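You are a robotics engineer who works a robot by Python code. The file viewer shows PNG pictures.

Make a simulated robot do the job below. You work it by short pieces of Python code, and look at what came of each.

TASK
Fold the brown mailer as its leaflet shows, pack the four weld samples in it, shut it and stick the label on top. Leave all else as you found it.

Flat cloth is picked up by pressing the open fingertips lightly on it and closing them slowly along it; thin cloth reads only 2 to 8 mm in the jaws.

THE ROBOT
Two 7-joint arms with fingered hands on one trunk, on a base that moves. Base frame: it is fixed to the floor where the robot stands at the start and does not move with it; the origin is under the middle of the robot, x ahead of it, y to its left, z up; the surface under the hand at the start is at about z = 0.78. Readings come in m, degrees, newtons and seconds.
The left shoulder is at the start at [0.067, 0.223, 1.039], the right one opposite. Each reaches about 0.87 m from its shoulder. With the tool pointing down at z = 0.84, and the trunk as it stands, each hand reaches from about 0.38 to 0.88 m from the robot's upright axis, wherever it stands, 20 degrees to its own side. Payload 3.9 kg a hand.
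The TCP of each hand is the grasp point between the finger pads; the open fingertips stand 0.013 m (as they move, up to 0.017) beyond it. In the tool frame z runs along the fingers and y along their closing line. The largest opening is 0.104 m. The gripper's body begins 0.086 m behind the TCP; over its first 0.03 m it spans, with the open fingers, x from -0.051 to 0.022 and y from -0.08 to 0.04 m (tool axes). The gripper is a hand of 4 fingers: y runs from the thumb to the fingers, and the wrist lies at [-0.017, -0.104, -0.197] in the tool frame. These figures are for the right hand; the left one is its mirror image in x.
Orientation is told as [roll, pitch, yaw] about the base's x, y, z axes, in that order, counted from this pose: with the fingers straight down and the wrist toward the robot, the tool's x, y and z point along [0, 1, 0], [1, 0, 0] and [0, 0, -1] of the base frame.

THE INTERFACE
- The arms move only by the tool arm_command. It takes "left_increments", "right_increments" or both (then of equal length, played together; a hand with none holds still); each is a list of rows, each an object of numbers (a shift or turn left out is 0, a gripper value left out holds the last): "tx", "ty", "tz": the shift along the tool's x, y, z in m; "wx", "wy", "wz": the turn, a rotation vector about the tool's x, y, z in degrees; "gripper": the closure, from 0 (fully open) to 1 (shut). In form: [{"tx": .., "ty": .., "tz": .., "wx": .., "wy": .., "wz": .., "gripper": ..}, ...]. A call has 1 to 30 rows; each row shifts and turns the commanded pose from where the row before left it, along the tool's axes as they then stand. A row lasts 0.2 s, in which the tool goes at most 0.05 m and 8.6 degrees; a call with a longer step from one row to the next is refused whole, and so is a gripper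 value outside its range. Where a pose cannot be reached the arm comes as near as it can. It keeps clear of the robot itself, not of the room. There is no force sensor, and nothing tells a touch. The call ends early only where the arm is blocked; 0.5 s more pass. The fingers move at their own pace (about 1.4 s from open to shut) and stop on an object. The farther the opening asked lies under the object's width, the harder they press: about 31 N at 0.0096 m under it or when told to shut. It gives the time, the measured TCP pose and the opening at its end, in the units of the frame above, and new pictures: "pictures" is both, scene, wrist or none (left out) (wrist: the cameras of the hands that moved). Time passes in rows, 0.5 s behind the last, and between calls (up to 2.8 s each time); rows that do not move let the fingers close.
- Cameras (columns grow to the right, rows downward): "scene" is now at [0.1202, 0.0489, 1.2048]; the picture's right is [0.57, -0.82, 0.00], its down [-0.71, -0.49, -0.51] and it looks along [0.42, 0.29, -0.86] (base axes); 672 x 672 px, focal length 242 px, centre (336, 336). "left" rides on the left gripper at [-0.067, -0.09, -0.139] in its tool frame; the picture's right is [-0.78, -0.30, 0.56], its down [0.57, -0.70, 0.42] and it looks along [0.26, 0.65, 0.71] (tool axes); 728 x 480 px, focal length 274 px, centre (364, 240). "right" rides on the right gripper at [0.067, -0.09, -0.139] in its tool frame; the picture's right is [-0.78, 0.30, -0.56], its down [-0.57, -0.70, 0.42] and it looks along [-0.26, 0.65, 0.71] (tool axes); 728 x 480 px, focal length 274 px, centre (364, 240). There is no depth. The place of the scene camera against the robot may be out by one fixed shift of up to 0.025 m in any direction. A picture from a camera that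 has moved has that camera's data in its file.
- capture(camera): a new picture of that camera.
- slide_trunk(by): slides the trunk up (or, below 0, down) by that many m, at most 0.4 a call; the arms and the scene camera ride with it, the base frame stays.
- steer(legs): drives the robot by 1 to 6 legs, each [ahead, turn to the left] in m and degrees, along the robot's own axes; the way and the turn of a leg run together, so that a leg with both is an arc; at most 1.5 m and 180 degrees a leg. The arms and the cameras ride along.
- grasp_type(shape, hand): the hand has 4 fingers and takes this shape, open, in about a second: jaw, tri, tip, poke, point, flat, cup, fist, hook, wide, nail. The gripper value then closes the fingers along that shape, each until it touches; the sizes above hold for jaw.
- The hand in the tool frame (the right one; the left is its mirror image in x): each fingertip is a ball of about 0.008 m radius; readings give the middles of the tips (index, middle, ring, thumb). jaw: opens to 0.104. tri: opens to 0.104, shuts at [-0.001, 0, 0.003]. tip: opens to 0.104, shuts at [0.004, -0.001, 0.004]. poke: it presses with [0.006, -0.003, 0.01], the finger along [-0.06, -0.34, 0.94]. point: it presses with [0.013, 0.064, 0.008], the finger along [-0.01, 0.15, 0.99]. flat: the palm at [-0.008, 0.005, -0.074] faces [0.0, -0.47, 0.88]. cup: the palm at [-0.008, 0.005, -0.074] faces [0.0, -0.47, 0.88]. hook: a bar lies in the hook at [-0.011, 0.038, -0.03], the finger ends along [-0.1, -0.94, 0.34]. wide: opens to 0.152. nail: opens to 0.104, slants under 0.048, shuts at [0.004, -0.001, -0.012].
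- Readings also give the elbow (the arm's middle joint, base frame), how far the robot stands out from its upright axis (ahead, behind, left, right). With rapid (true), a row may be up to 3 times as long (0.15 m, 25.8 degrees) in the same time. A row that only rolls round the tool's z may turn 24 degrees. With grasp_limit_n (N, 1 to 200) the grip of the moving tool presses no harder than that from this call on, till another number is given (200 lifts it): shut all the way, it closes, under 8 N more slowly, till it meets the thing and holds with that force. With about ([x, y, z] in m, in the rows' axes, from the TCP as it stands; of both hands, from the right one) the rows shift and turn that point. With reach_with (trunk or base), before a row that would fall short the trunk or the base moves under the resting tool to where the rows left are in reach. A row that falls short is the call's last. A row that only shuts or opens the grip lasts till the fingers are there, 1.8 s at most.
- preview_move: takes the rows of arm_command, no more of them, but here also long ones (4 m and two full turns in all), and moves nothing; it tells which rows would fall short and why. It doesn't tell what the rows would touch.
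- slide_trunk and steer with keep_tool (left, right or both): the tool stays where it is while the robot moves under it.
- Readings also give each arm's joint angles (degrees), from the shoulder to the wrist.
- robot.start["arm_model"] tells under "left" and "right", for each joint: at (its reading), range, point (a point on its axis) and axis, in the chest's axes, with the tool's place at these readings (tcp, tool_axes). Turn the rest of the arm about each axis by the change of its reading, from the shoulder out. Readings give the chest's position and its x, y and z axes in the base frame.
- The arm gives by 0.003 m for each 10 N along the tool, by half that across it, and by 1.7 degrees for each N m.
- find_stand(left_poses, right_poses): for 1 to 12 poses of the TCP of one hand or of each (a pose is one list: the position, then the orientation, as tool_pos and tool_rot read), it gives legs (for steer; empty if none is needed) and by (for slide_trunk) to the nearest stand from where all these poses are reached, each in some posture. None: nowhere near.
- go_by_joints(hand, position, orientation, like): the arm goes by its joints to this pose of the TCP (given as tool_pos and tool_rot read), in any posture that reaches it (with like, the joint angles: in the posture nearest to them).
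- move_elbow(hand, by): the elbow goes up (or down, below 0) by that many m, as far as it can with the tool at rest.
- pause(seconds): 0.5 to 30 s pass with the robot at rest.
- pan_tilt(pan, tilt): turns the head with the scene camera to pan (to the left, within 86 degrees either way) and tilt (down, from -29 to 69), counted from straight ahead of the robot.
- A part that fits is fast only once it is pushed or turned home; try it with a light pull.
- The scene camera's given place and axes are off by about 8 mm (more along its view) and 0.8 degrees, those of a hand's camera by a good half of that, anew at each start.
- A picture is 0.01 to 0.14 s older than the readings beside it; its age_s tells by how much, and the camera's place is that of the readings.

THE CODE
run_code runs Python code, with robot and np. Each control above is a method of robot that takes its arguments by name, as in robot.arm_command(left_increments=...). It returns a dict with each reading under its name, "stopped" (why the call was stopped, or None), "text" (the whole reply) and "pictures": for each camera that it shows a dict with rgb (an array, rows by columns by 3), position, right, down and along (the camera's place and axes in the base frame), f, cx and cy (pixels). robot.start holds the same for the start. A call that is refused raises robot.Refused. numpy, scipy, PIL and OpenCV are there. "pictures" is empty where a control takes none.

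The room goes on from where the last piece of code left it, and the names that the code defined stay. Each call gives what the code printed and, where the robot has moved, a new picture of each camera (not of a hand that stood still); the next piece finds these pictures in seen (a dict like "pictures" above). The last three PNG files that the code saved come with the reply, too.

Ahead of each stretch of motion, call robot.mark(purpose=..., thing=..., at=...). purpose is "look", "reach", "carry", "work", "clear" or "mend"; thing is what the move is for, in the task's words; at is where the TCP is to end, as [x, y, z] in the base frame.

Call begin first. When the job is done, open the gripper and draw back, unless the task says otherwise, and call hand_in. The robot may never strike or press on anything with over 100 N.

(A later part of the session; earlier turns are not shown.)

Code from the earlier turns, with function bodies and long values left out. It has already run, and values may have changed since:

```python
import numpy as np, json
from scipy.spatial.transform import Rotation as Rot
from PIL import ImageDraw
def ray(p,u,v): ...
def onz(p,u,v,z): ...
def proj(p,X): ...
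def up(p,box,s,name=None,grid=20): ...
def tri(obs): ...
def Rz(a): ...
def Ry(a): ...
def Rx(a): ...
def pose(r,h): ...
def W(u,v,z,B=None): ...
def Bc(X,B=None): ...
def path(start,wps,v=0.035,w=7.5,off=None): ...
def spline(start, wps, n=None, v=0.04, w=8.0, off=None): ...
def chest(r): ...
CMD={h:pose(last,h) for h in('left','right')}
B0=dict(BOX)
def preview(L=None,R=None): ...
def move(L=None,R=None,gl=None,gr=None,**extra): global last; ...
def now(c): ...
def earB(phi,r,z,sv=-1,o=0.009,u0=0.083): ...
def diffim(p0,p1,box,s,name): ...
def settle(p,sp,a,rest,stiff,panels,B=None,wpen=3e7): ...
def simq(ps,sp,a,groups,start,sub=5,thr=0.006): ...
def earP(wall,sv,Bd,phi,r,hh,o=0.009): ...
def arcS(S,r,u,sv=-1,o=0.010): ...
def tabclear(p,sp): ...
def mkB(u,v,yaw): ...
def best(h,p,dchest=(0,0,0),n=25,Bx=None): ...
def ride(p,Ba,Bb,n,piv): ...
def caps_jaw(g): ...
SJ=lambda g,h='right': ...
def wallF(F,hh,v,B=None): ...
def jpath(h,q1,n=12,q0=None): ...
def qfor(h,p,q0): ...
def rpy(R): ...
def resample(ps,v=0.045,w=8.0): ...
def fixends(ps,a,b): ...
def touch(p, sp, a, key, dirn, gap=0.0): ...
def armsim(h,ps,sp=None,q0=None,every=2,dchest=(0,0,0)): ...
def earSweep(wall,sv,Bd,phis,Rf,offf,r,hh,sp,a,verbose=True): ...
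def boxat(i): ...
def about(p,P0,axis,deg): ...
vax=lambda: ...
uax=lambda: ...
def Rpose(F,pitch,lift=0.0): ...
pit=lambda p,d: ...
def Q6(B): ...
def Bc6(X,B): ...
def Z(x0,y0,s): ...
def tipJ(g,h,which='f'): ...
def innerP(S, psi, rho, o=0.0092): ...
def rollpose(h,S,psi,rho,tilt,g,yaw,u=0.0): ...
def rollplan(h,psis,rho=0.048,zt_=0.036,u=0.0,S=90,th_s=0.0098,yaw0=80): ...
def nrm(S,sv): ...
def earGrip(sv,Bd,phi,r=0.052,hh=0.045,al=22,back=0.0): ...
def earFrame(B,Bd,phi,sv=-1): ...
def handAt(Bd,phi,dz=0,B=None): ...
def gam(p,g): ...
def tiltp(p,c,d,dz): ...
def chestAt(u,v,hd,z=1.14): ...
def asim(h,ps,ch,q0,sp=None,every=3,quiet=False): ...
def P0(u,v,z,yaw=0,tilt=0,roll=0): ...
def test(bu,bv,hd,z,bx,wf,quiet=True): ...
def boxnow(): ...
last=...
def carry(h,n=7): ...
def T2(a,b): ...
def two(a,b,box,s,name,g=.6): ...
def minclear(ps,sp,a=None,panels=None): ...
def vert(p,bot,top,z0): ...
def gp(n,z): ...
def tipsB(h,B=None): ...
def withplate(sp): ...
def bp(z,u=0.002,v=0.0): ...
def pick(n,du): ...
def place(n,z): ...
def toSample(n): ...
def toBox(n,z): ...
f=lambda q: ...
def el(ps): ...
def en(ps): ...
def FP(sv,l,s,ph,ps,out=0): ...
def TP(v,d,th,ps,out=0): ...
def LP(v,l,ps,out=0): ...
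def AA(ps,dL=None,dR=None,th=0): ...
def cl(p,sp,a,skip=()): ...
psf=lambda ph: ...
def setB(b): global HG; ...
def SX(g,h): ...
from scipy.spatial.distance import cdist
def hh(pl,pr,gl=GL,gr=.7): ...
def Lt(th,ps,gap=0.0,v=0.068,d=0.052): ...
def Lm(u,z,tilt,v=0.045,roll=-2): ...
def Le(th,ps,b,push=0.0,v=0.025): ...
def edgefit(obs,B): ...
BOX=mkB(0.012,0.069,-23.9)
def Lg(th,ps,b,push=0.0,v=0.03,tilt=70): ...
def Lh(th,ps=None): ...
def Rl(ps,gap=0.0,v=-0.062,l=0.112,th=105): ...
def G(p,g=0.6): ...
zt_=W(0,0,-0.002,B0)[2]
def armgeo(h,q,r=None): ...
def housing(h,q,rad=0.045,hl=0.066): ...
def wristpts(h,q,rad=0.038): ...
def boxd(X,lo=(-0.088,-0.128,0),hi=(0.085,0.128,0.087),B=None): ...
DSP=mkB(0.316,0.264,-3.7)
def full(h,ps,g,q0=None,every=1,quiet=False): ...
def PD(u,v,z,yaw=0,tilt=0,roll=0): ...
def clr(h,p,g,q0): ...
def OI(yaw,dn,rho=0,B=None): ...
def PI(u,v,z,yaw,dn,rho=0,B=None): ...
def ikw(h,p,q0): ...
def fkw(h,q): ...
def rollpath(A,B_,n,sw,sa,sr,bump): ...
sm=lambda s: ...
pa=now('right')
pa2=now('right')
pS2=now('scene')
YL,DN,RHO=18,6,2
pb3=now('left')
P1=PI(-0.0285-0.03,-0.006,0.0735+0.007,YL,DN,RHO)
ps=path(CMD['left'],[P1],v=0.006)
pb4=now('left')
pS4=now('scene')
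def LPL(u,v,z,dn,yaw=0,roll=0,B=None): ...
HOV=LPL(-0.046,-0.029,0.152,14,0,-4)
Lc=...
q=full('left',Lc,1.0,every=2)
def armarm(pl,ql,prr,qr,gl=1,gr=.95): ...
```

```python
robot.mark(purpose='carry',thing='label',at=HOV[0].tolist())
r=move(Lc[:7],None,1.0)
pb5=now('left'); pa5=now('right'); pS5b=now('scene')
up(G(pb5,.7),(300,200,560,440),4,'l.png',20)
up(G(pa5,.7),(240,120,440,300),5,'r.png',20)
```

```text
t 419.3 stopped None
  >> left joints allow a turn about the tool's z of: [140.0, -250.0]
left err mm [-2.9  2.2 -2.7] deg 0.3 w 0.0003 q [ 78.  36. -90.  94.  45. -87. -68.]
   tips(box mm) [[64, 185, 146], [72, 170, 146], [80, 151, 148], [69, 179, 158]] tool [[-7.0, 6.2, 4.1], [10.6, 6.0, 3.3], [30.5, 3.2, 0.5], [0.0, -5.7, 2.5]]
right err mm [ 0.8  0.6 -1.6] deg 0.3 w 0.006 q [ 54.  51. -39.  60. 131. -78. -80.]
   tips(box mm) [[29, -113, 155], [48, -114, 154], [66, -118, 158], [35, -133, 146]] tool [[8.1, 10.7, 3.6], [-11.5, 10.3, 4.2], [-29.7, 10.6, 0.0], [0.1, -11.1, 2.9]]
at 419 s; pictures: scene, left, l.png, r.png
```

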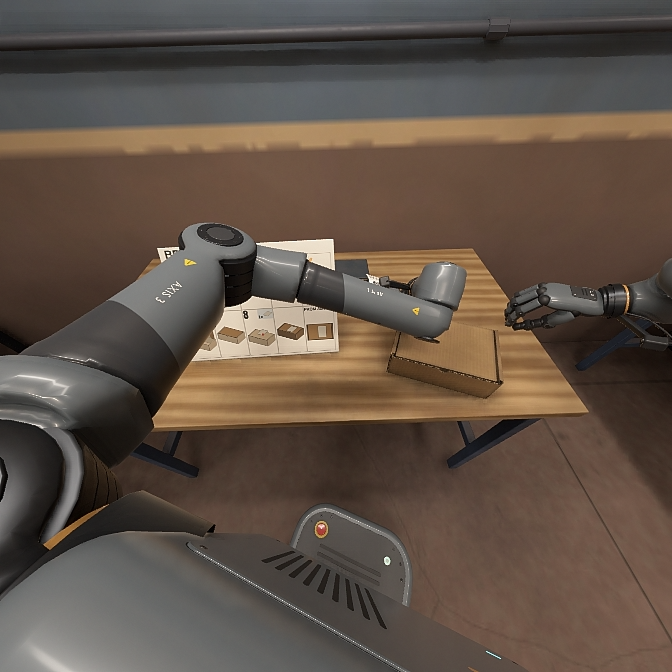

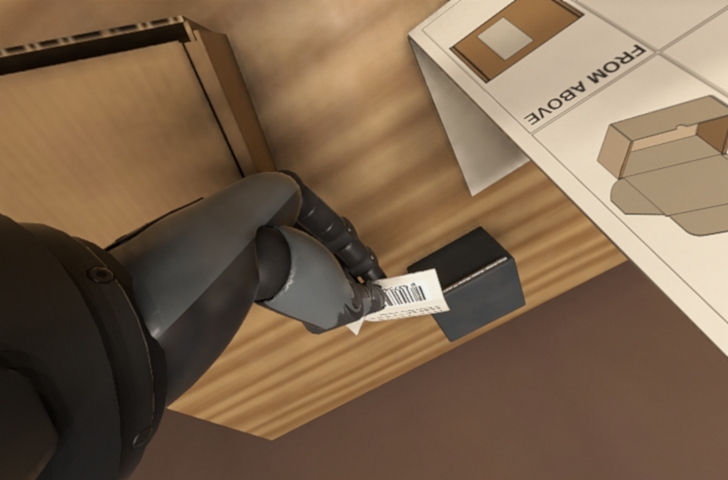

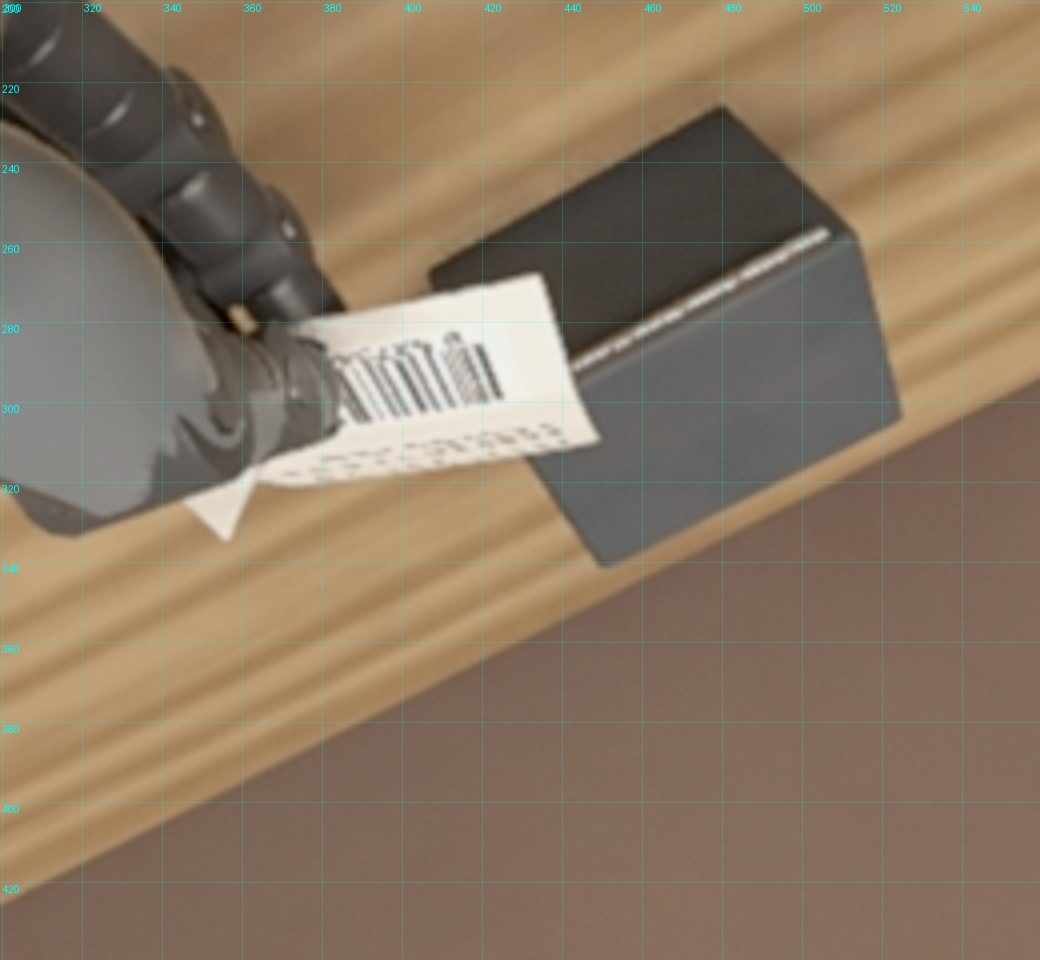

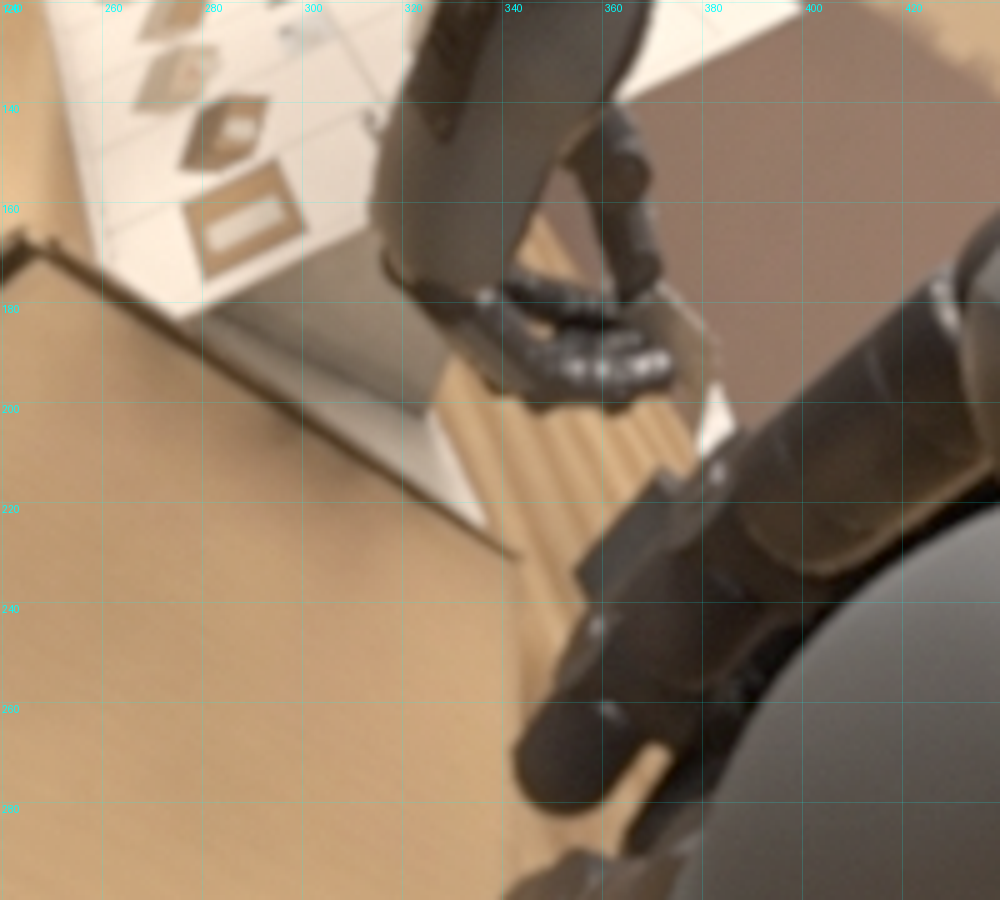

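```python
pl=pose(last,'left'); print('TCP box',np.round(Bc(pl[0]),4))
def along(p,u,v,X0,d):
    r_=ray(p,u,v); r_/=np.linalg.norm(r_); o=p['position']-X0; b=r_@o; disc=b*b-(o@o-d*d)
    if disc<0: return [p['position']-b*r_]
    return [p['position']+t*r_ for t in(-b-np.sqrt(disc),-b+np.sqrt(disc))]
NL=along(pb5,435,267.7,pl[0],0.05); print('nearL',[np.round(Bc(x),4) for x in NL])
for X0 in NL:
  for d in(0.115,0.119): print(d,[np.round(Bc(x),4) for x in along(pb5,449.3,309.3,X0,d)])
for d in(0.105,0.113): print('farR',d,[np.round(Bc(x),4) for x in along(pb5,366,320,pl[0],d)])
up(G(pS5b),(350,255,420,300),15,'a.png',5)
up(G(pb5,.7),(335,255,460,345),9,'b.png',10)
```

```text
TCP box [0.0653 0.1776 0.1526]
nearL [array([0.04  , 0.215 , 0.1741]), array([0.0702, 0.2269, 0.1461])]
0.115 [array([-0.0365,  0.1833,  0.2538]), array([0.1426, 0.2458, 0.1322])]
0.119 [array([-0.0397,  0.1821,  0.2561]), array([0.1459, 0.2469, 0.13  ])]
0.115 [array([-0.0016,  0.1954,  0.2302]), array([0.1752, 0.2571, 0.1101])]
0.119 [array([-0.0049,  0.1943,  0.2324]), array([0.1784, 0.2583, 0.1079])]
farR 0.105 [array([-0.0063,  0.1713,  0.2291]), array([0.159 , 0.1704, 0.1058])]
farR 0.113 [array([-0.0129,  0.1714,  0.234 ]), array([0.1655, 0.1704, 0.1009])]
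at 419 s; pictures: a.png, b.png
```

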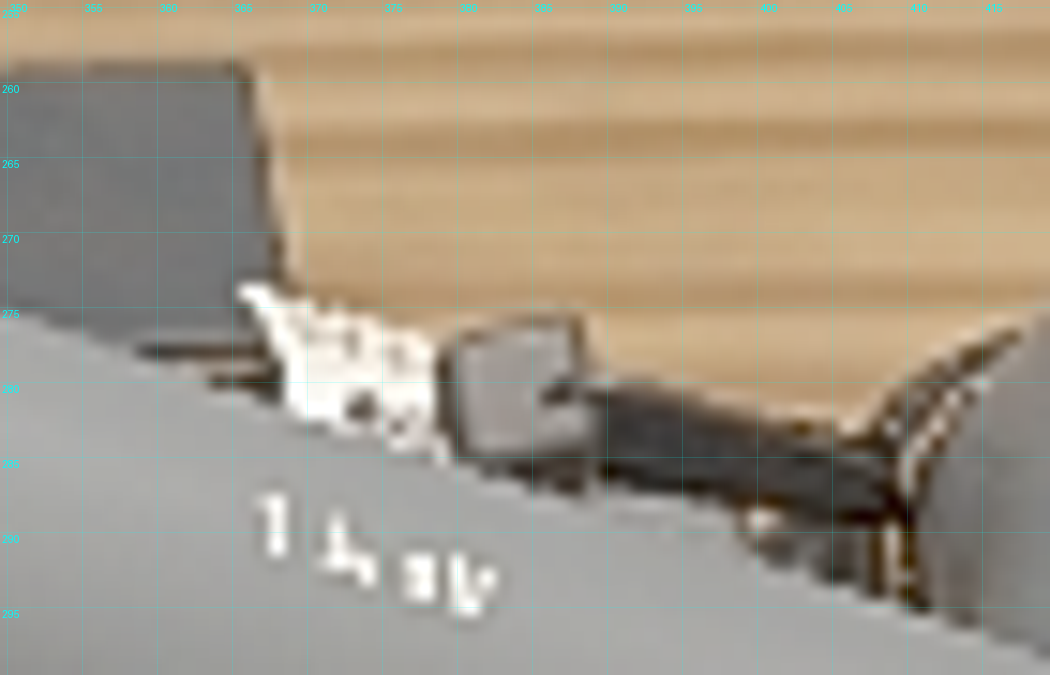

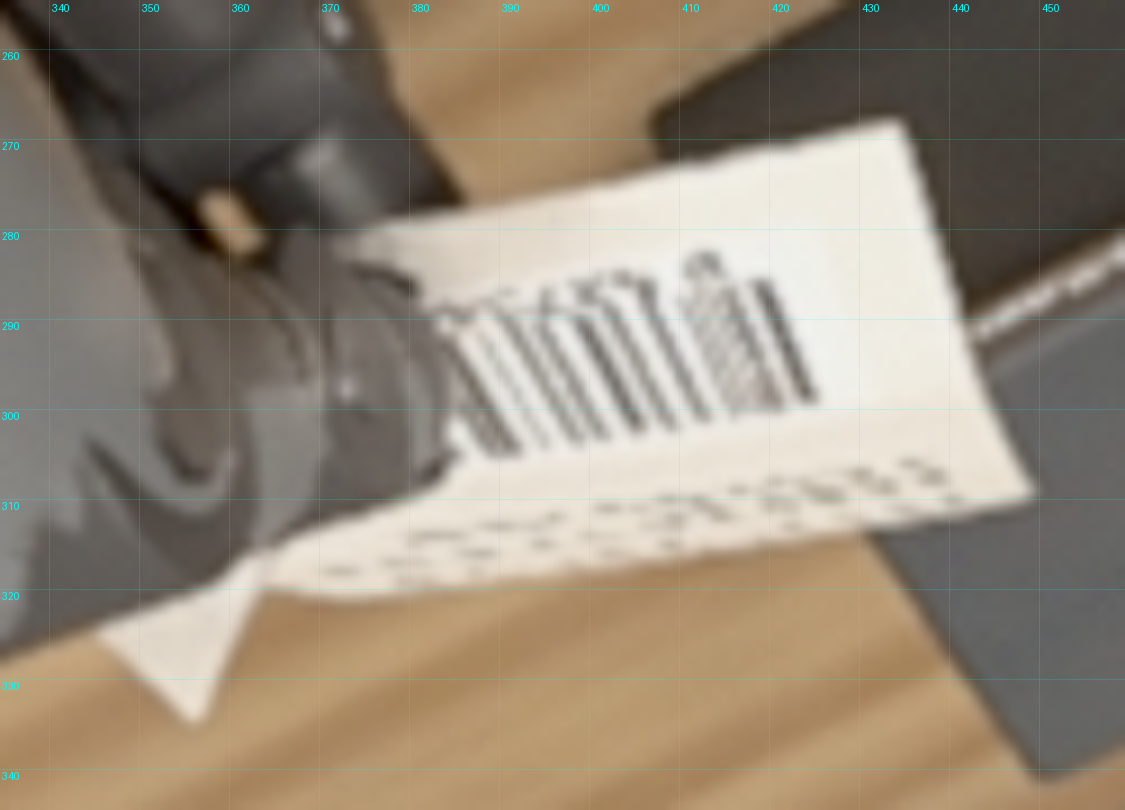

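```python
Rl_=Rz(-BOX['yaw'])@pl[1]@OI(YL,DN,RHO,BOX).T@Rz(BOX['yaw']); print('yaw,pitch,roll now',np.round(Rot.from_matrix(Rl_).as_euler('ZYX',degrees=True),1))
X,e=tri([(pb5,449.3,309.3),(pS5b,365,273.3)]); print('farL',np.round(Bc(X),4),e)
HOV=LPL(-0.036,-0.03,0.165,9,-2,-2)
Lc2=spline(CMD['left'],[LPL(0.015,0.085,0.178,7,5,-2),LPL(-0.022,0.01,0.178,8,0,-2),HOV],v=0.022,w=4)
print(len(Lc2)); q=full('left',Lc2,1.0,every=3)
print(armarm(HOV,q,CMD['right'],last['right_joint angles']))
robot.mark(purpose='carry',thing='label',at=HOV[0].tolist())
r=move(Lc2,None,1.0)
pb6=now('left'); pa6=now('right'); pS6=now('scene')
up(G(pb6,.8),(240,60,600,440),3,'l.png',20)
up(G(pa6,.8),(60,100,460,440),3,'r.png',20)
up(G(pS6,.8),(380,260,560,410),6,'s.png',10)
```

```text
yaw,pitch,roll now [11.3  5.9 -1.2]
farL [0.1532 0.2492 0.1256] [array([0. , 0.6]), array([-0.1,  0.2])]
11
0 q[79, 35, -89, 96, 45, -88, -67] e0.000 mg27 arm: box 146 leaf 204 tab 228 | hand: box 37 ring2 leaf 129 idx disp 193 tab 124
3 q[81, 30, -88, 98, 47, -92, -66] e0.000 mg23 arm: box 175 leaf 225 tab 245 | hand: box 52 ring2 leaf 177 idx disp 249 tab 139
6 q[83, 23, -87, 97, 48, -94, -65] e0.000 mg21 arm: box 196 leaf 246 tab 250 | hand: box 54 ring2 leaf 232 idx disp 304 tab 141
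9 q[85, 14, -87, 92, 49, -95, -65] e0.000 mg20 arm: box 210 leaf 273 tab 248 | hand: box 49 ring2 leaf 289 idx disp 359 tab 136
10 q[85, 11, -88, 89, 50, -94, -65] e0.000 mg21 arm: box 208 leaf 283 tab 241 | hand: box 41 ring2 leaf 307 idx disp 374 tab 128
((62, 'ring', 'idx'), 131, 162, 130, np.float64(0.0), np.float64(0.0))
t 422.0 stopped None
  >> left joints allow a turn about the tool's z of: [50.0, -200.0]
left err mm [-1.6  0.5 -0.9] deg 0.4 w 0.0003 q [ 84.  11. -87.  90.  48. -95. -65.]
   tips(box mm) [[-37, -22, 157], [-33, -39, 157], [-30, -59, 159], [-34, -29, 169]] tool [[-7.0, 6.2, 4.1], [10.6, 6.0, 3.3], [30.5, 3.2, 0.5], [0.0, -5.7, 2.5]]
right err mm [-0.1  0.6 -0.3] deg 0.3 w 0.006 q [ 54.  52. -39.  60. 131. -78. -80.]
   tips(box mm) [[28, -113, 157], [47, -114, 156], [65, -118, 160], [34, -133, 147]] tool [[8.1, 10.7, 3.6], [-11.5, 10.3, 4.2], [-29.7, 10.6, 0.0], [0.1, -11.1, 2.9]]
at 422 s; pictures: scene, left, l.png, r.png, s.png
```

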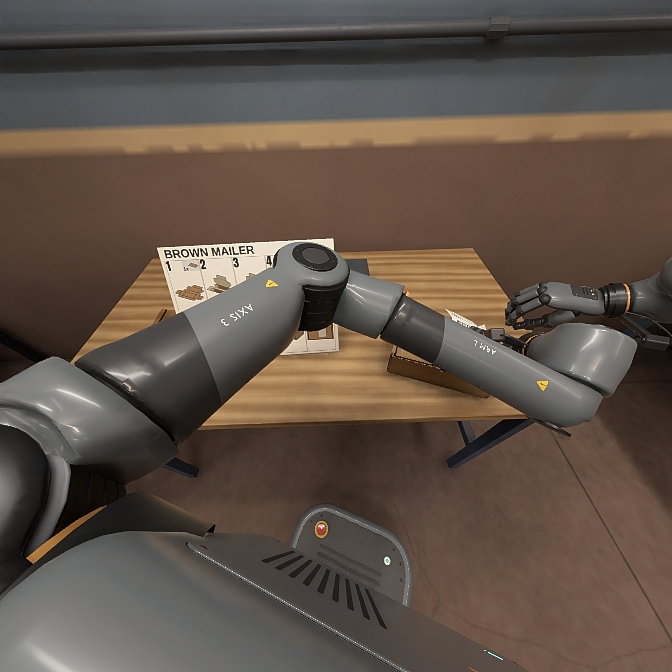

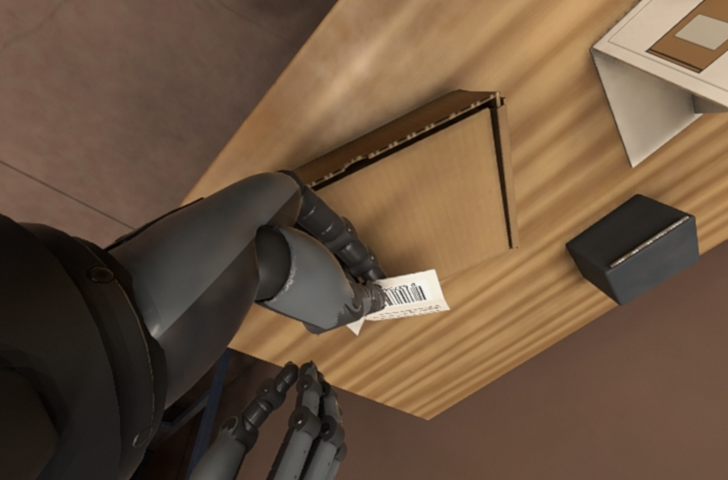

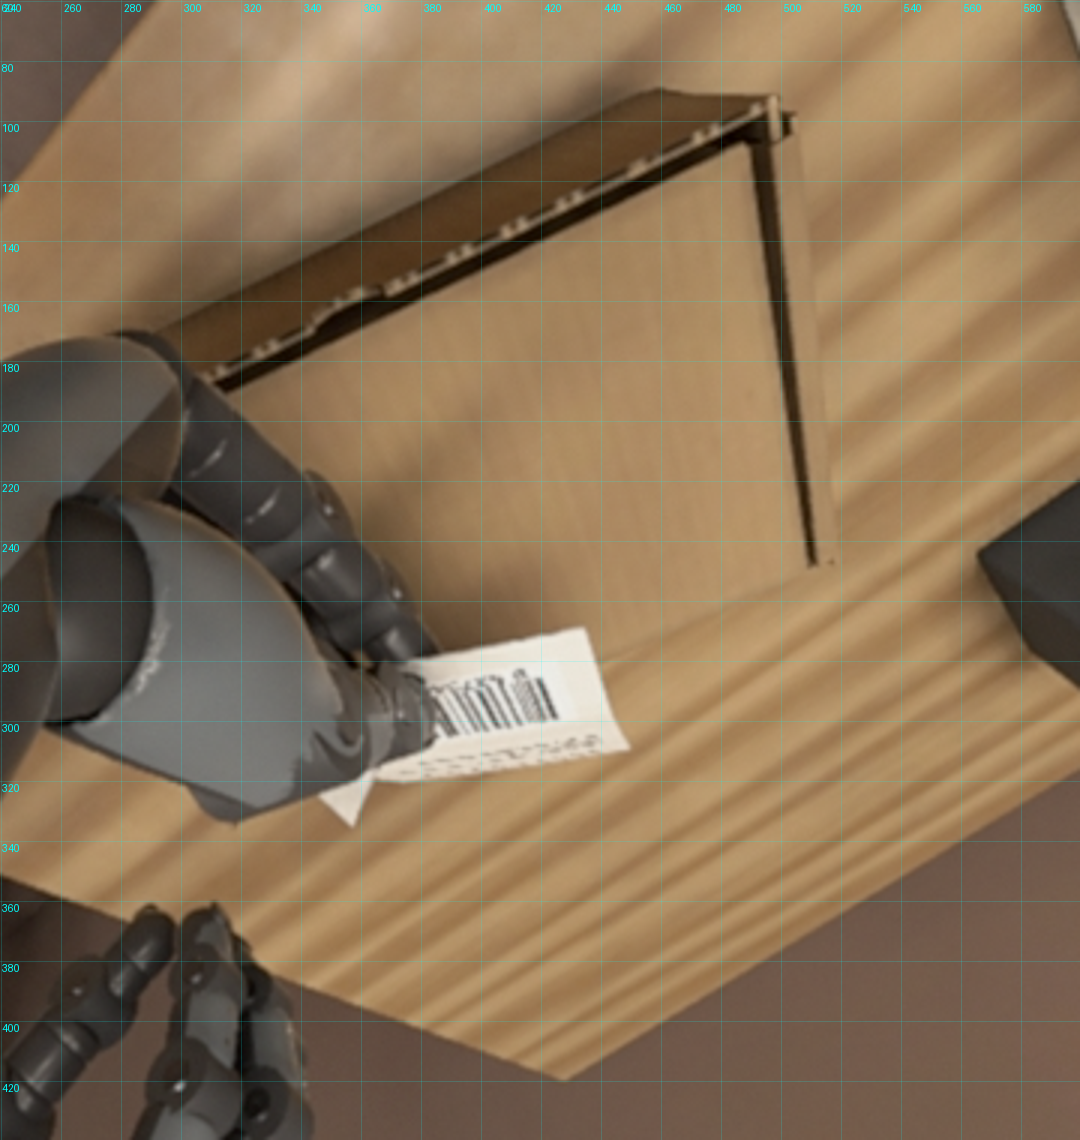

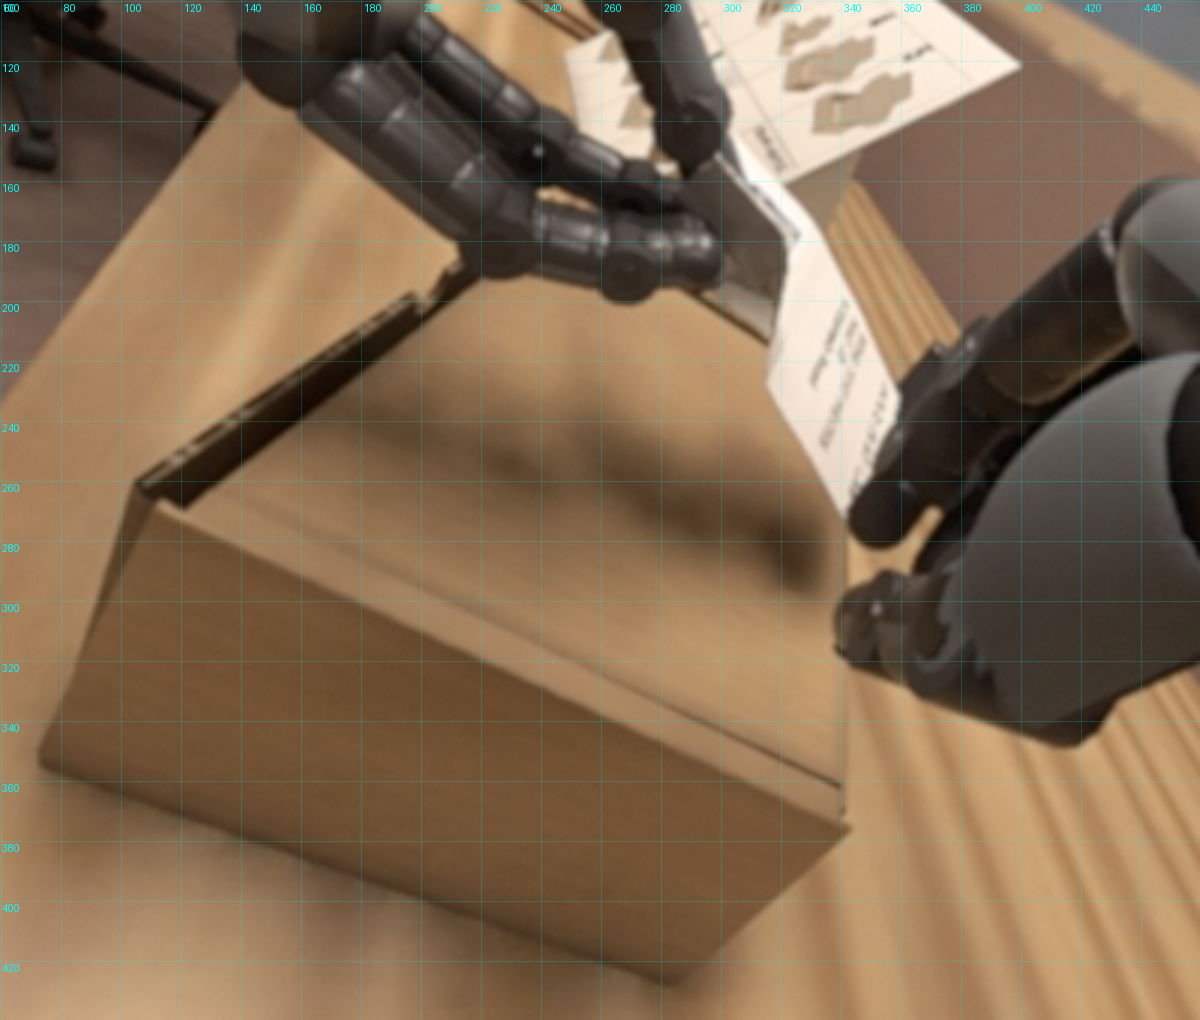

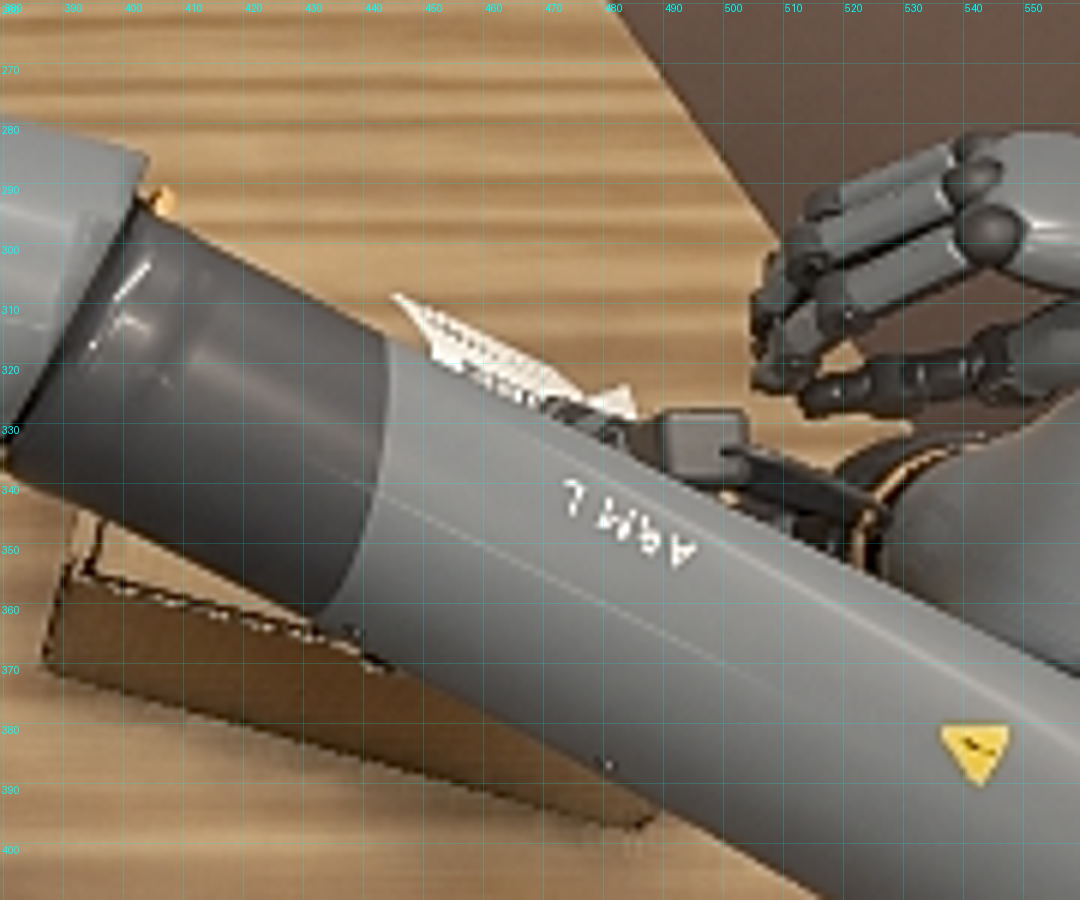

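```python
for nm,obs in dict(farL=[(pb6,449.5,309.5),(pS6,444.5,308.3)],peak=[(pb6,357,335.3),(pS6,484.3,323.7),(pa6,322.3,183)],v2=[(pb6,363,319),(pa6,314.5,228)],farR=[(pb6,366,319.5),(pa6,342,275)],farR2=[(pb6,375,320),(pa6,342,275)],
   nearL=[(pb6,434.3,268.5),(pa6,303,146)]).items():
    X,e=tri(obs); print(nm,np.round(Bc(X),4),[x.tolist() for x in e],np.round(proj(pa6,X)),np.round(proj(pS6,X)))
def drawbox(p,box,s,name,extra=None,g=.8):
    im=up(G(p,g),box,s,None,10); d=ImageDraw.Draw(im)
    def pl_(P,c):
        q=(proj(p,np.array([W(*x) for x in P]))-box[:2]+.5)*s; d.line([tuple(x) for x in q],fill=c,width=1)
    pl_([(.081,.113,.084),(.081,-.113,.084),(-.075,-.113,.079),(-.075,.113,.079),(.081,.113,.084)],'lime')
    pl_([(.082,.125,0),(.082,-.125,0),(-.082,-.125,0),(-.082,.125,0),(.082,.125,0)],'yellow')
    pl_([(.059,.0174,.083),(.059,-.0594,.083),(-.061,-.0594,.0795),(-.061,.0174,.0795),(.059,.0174,.083)],'red')
    im.save(name)
drawbox(pb6,(280,70,540,350),4,'l.png'); drawbox(pa6,(60,120,400,440),3.3,'r.png')
up(G(pa6,.7),(270,125,380,290),7,'a.png',10)
```

```text
farL [0.0608 0.0202 0.1328] [[0.1, 0.6], [-0.1, 0.2]] [361. 233.] [444. 308.]
peak [-0.015  -0.0508  0.1759] [[-1.0, -0.1], [-0.4, 0.8], [2.8, -0.5]] [325. 182.] [484. 324.]
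v2 [ 0.0038 -0.0506  0.1426] [[-3.5, -5.3], [5.9, -1.4]] [320. 227.] [477. 328.]
farR [ 0.0449 -0.0569  0.1169] [[0.4, 0.7], [-0.9, 0.2]] [341. 275.] [474. 324.]
farR2 [ 0.0494 -0.05    0.115 ] [[-0.9, -1.5], [1.8, -0.5]] [344. 275.] [471. 323.]
nearL [-0.0428  0.0144  0.1747] [[-1.1, -1.6], [1.2, -0.2]] [304. 146.] [451. 327.]
at 422 s; pictures: l.png, r.png, a.png
```

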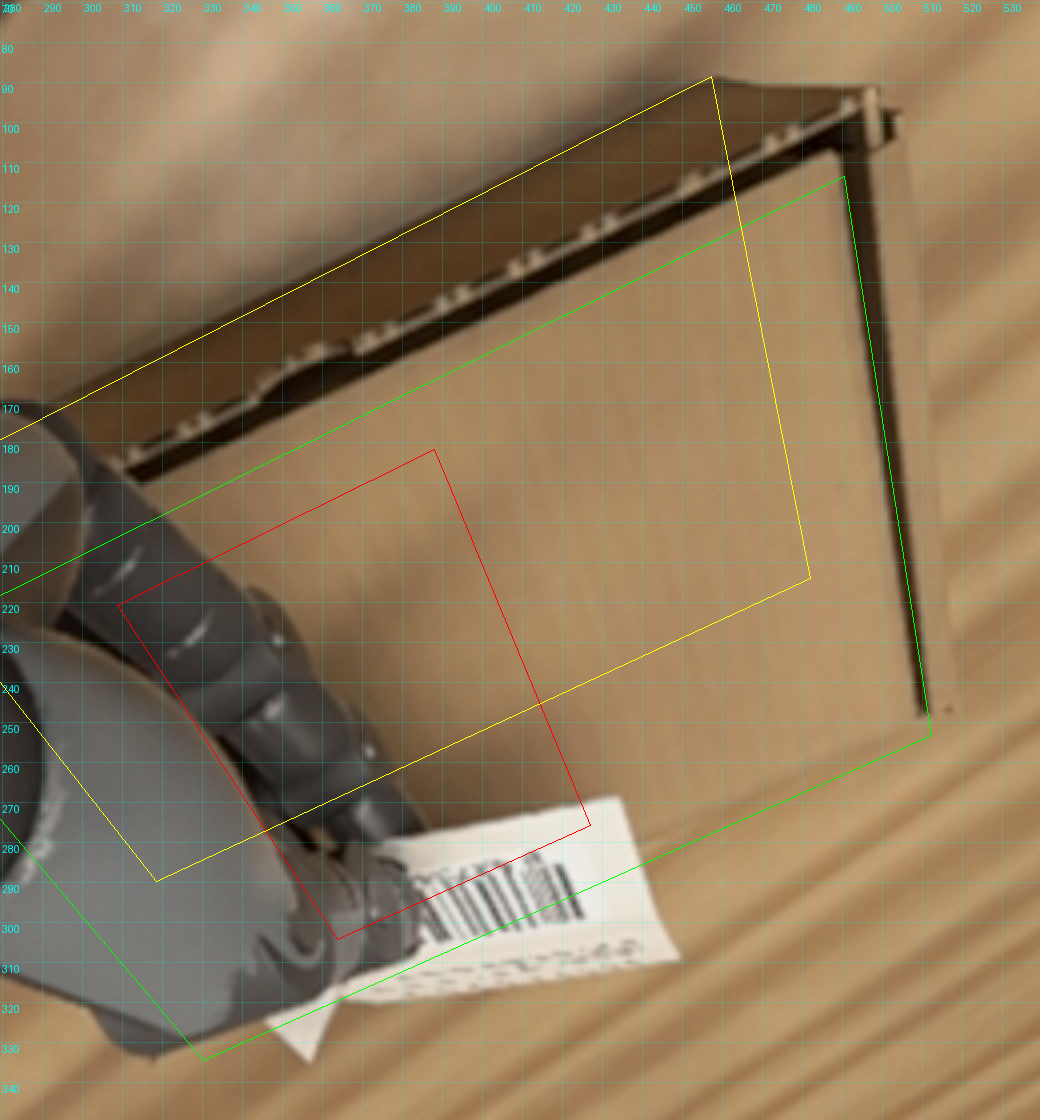

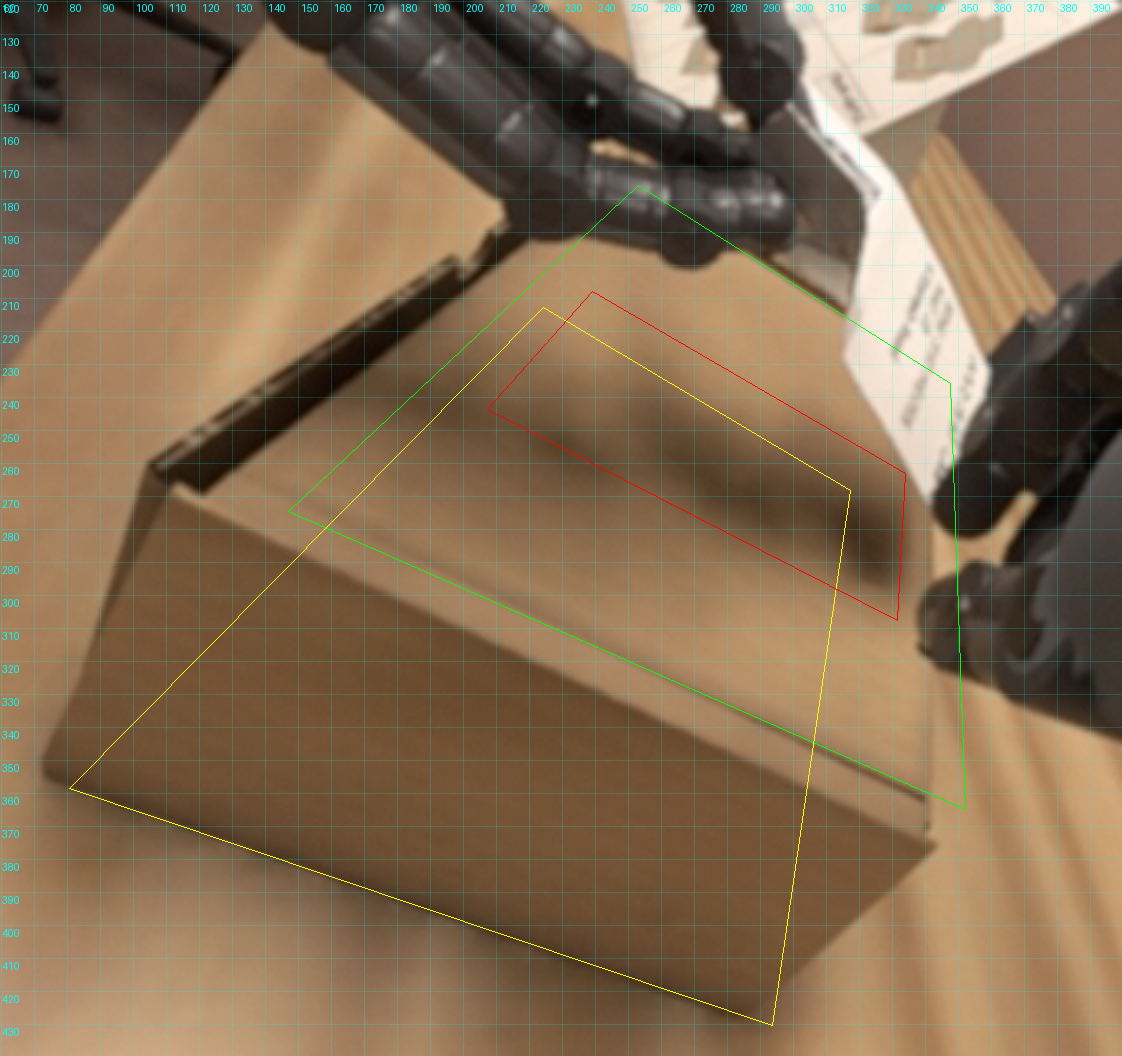

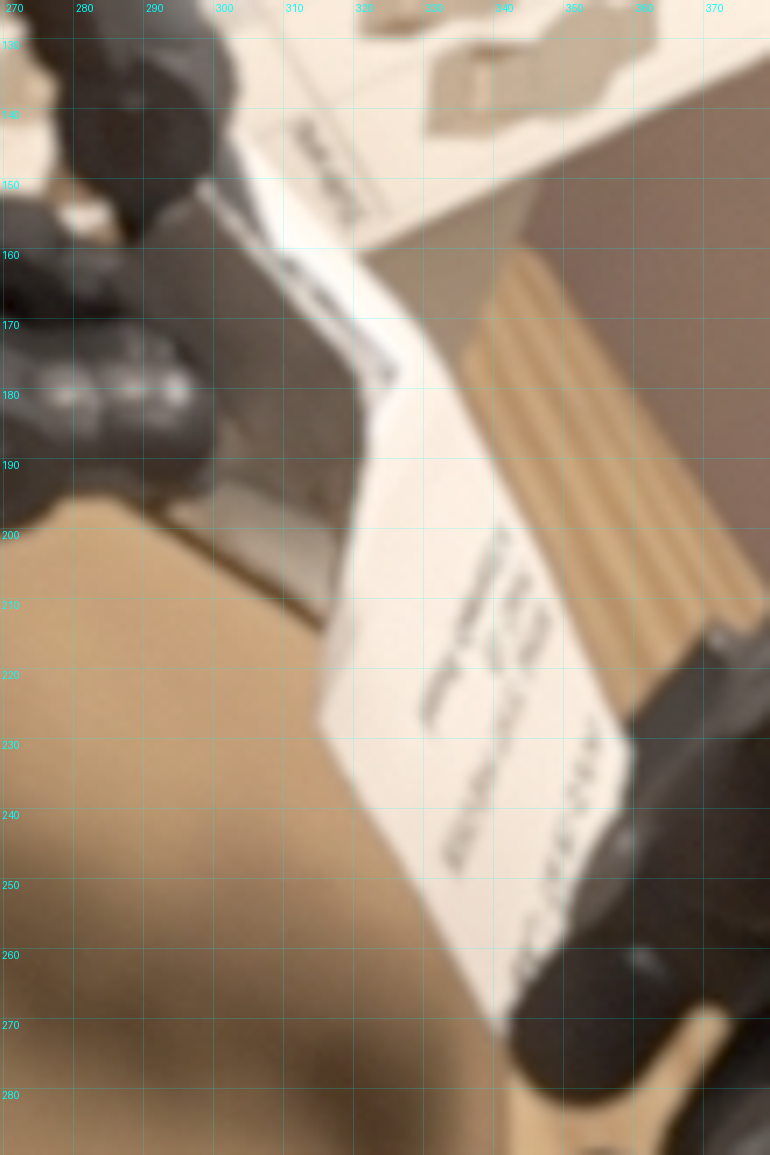

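```python
X,e=tri([(pb6,442.7,294),(pa6,331,172)]); print('L1',np.round(Bc(X),4),e)
for nm,obs in dict(lidBL=[(pb6,510.5,248.5),(pa2,343,229.5)],lidFL=[(pb6,489,106),(pa,150,142.5)],lidBL2=[(pb6,510.5,248.5),(pa,299,144)],lidBR=[(pa6,340,362),(pS2,495,330)],lidFR=[(pa,289.5,399),(pS2,497,379.5)]).items():
    X,e=tri(obs); print(nm,np.round(Bc(X),4),[x.tolist() for x in e])
pl=pose(last,'left')
PTS=dict(farL=W(0.0608,0.0202,0.1328),farR=W(0.045,-0.057,0.117),nearL=W(-0.0428,0.0144,0.1747),peak=W(-0.015,-0.0508,0.1759))
TL={k:pl[1].T@(v-pl[0]) for k,v in PTS.items()}
for dn,yaw,ro in[(9,-2,-2),(14,5,-8),(14,7,-10),(18,7,-10),(18,9,-12),(14,9,-12)]:
    p=LPL(0,0,0,dn,yaw,ro); o={k:Bc(p[0]+p[1]@t) for k,t in TL.items()}; d=o['farL']-o['farR']
    print(dn,yaw,ro,{k:np.round(v*1000).astype(int).tolist() for k,v in o.items()},'edge yaw',round(np.degrees(np.arctan2(-d[0],d[1])),1))
```

```text
L1 [-0.0087  0.0148  0.1695] [array([0.6, 0.9]), array([-0.7,  0.2])]
lidBL [0.0675 0.1092 0.089 ] [[0.3, 0.3], [-0.3, 0.1]]
lidFL [-0.0827  0.1101  0.0836] [[0.1, 0.4], [-0.5, 0.1]]
lidBL2 [0.0642 0.1077 0.0912] [[-0.0, -0.0], [0.0, -0.0]]
lidBR [ 0.0675 -0.1188  0.0886] [[2.0, -0.5], [-0.1, 0.6]]
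lidFR [-0.0892 -0.1094  0.0942] [[0.8, -2.0], [0.3, 0.5]]
9 -2 -2 {'farL': [98, 50, -32], 'farR': [82, -27, -47], 'nearL': [-5, 44, 11], 'peak': [23, -21, 12]} edge yaw -11.4
14 5 -8 {'farL': [87, 59, -45], 'farR': [82, -21, -52], 'nearL': [-11, 44, 7], 'peak': [26, -16, 12]} edge yaw -3.7
14 7 -10 {'farL': [84, 62, -47], 'farR': [83, -19, -51], 'nearL': [-13, 43, 5], 'peak': [27, -15, 12]} edge yaw -1.2
18 7 -10 {'farL': [81, 61, -53], 'farR': [79, -19, -56], 'nearL': [-12, 43, 6], 'peak': [28, -15, 10]} edge yaw -1.4
18 9 -12 {'farL': [78, 63, -55], 'farR': [80, -17, -55], 'nearL': [-14, 43, 4], 'peak': [28, -13, 11]} edge yaw 1.2
14 9 -12 {'farL': [82, 64, -49], 'farR': [84, -17, -50], 'nearL': [-15, 43, 4], 'peak': [28, -13, 13]} edge yaw 1.3
at 422 s; pictures: none, as the robot has not moved
```

```python
TD=LPL(-0.029,-0.037,0.131,15,5,-9)
ps=spline(CMD['left'],[LPL(-0.030,-0.036,0.150,14,4.5,-8.5),TD],v=0.007,w=3)
print(len(ps)); q=full('left',ps,1.0,every=3); print(armarm(TD,q,CMD['right'],last['right_joint angles']))
robot.mark(purpose='carry',thing='label',at=TD[0].tolist())
r=move(ps,None,1.0)
pb7=now('left'); pa7=now('right'); pS7=now('scene')
def drawbox(p,box,s,name,g=.8):
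    im=up(G(p,g),box,s,None,10); d=ImageDraw.Draw(im)
    def pl_(P,c):
        q=(proj(p,np.array([W(*x) for x in P]))-box[:2]+.5)*s; d.line([tuple(x) for x in q],fill=c,width=1)
    pl_([(.075,.112,.085),(.075,-.114,.085),(-.083,-.114,.081),(-.083,.112,.081),(.075,.112,.085)],'lime')
    pl_([(.055,.0165,.0845),(.055,-.0605,.0845),(-.065,-.0605,.0815),(-.065,.0165,.0815),(.055,.0165,.0845)],'red')
    im.save(name)
drawbox(pb7,(280,110,540,380),4,'l.png'); drawbox(pa7,(170,150,400,350),5,'r.png'); drawbox(pS7,(400,290,540,390),7,'s.png')
```

```text
7
0 q[84, 10, -86, 87, 50, -94, -65] e0.000 mg21 arm: box 207 leaf 282 tab 244 | hand: box 40 ring2 leaf 308 idx disp 374 tab 127
3 q[82, 8, -83, 82, 52, -93, -62] e0.000 mg22 arm: box 201 leaf 281 tab 250 | hand: box 32 idx2 leaf 310 idx disp 373 tab 119
6 q[81, 7, -84, 80, 52, -91, -62] e0.000 mg24 arm: box 185 leaf 278 tab 234 | hand: box 13 idx2 leaf 308 idx disp 370 tab 100
((58, 'ring', 'idx'), 123, 128, 120, np.float64(0.0), np.float64(0.0))
t 423.9 stopped None
  >> left joints allow a turn about the tool's z of: [40.0, -180.0]
left err mm [-1.6  0.6 -2. ] deg 0.5 w 0.0003 q [ 80.   7. -84.  80.  52. -91. -62.]
   tips(box mm) [[-32, -30, 122], [-26, -46, 122], [-19, -65, 127], [-27, -35, 133]] tool [[-7.0, 6.2, 4.1], [10.6, 6.0, 3.3], [30.5, 3.2, 0.5], [0.0, -5.7, 2.5]]
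right err mm [-0.1  0.4 -0.4] deg 0.2 w 0.006 q [ 54.  52. -39.  60. 131. -78. -80.]
   tips(box mm) [[28, -113, 156], [47, -115, 156], [65, -118, 160], [34, -133, 147]] tool [[8.1, 10.7, 3.6], [-11.5, 10.3, 4.2], [-29.7, 10.6, 0.0], [0.1, -11.1, 2.9]]
at 424 s; pictures: scene, left, l.png, r.png, s.png
```

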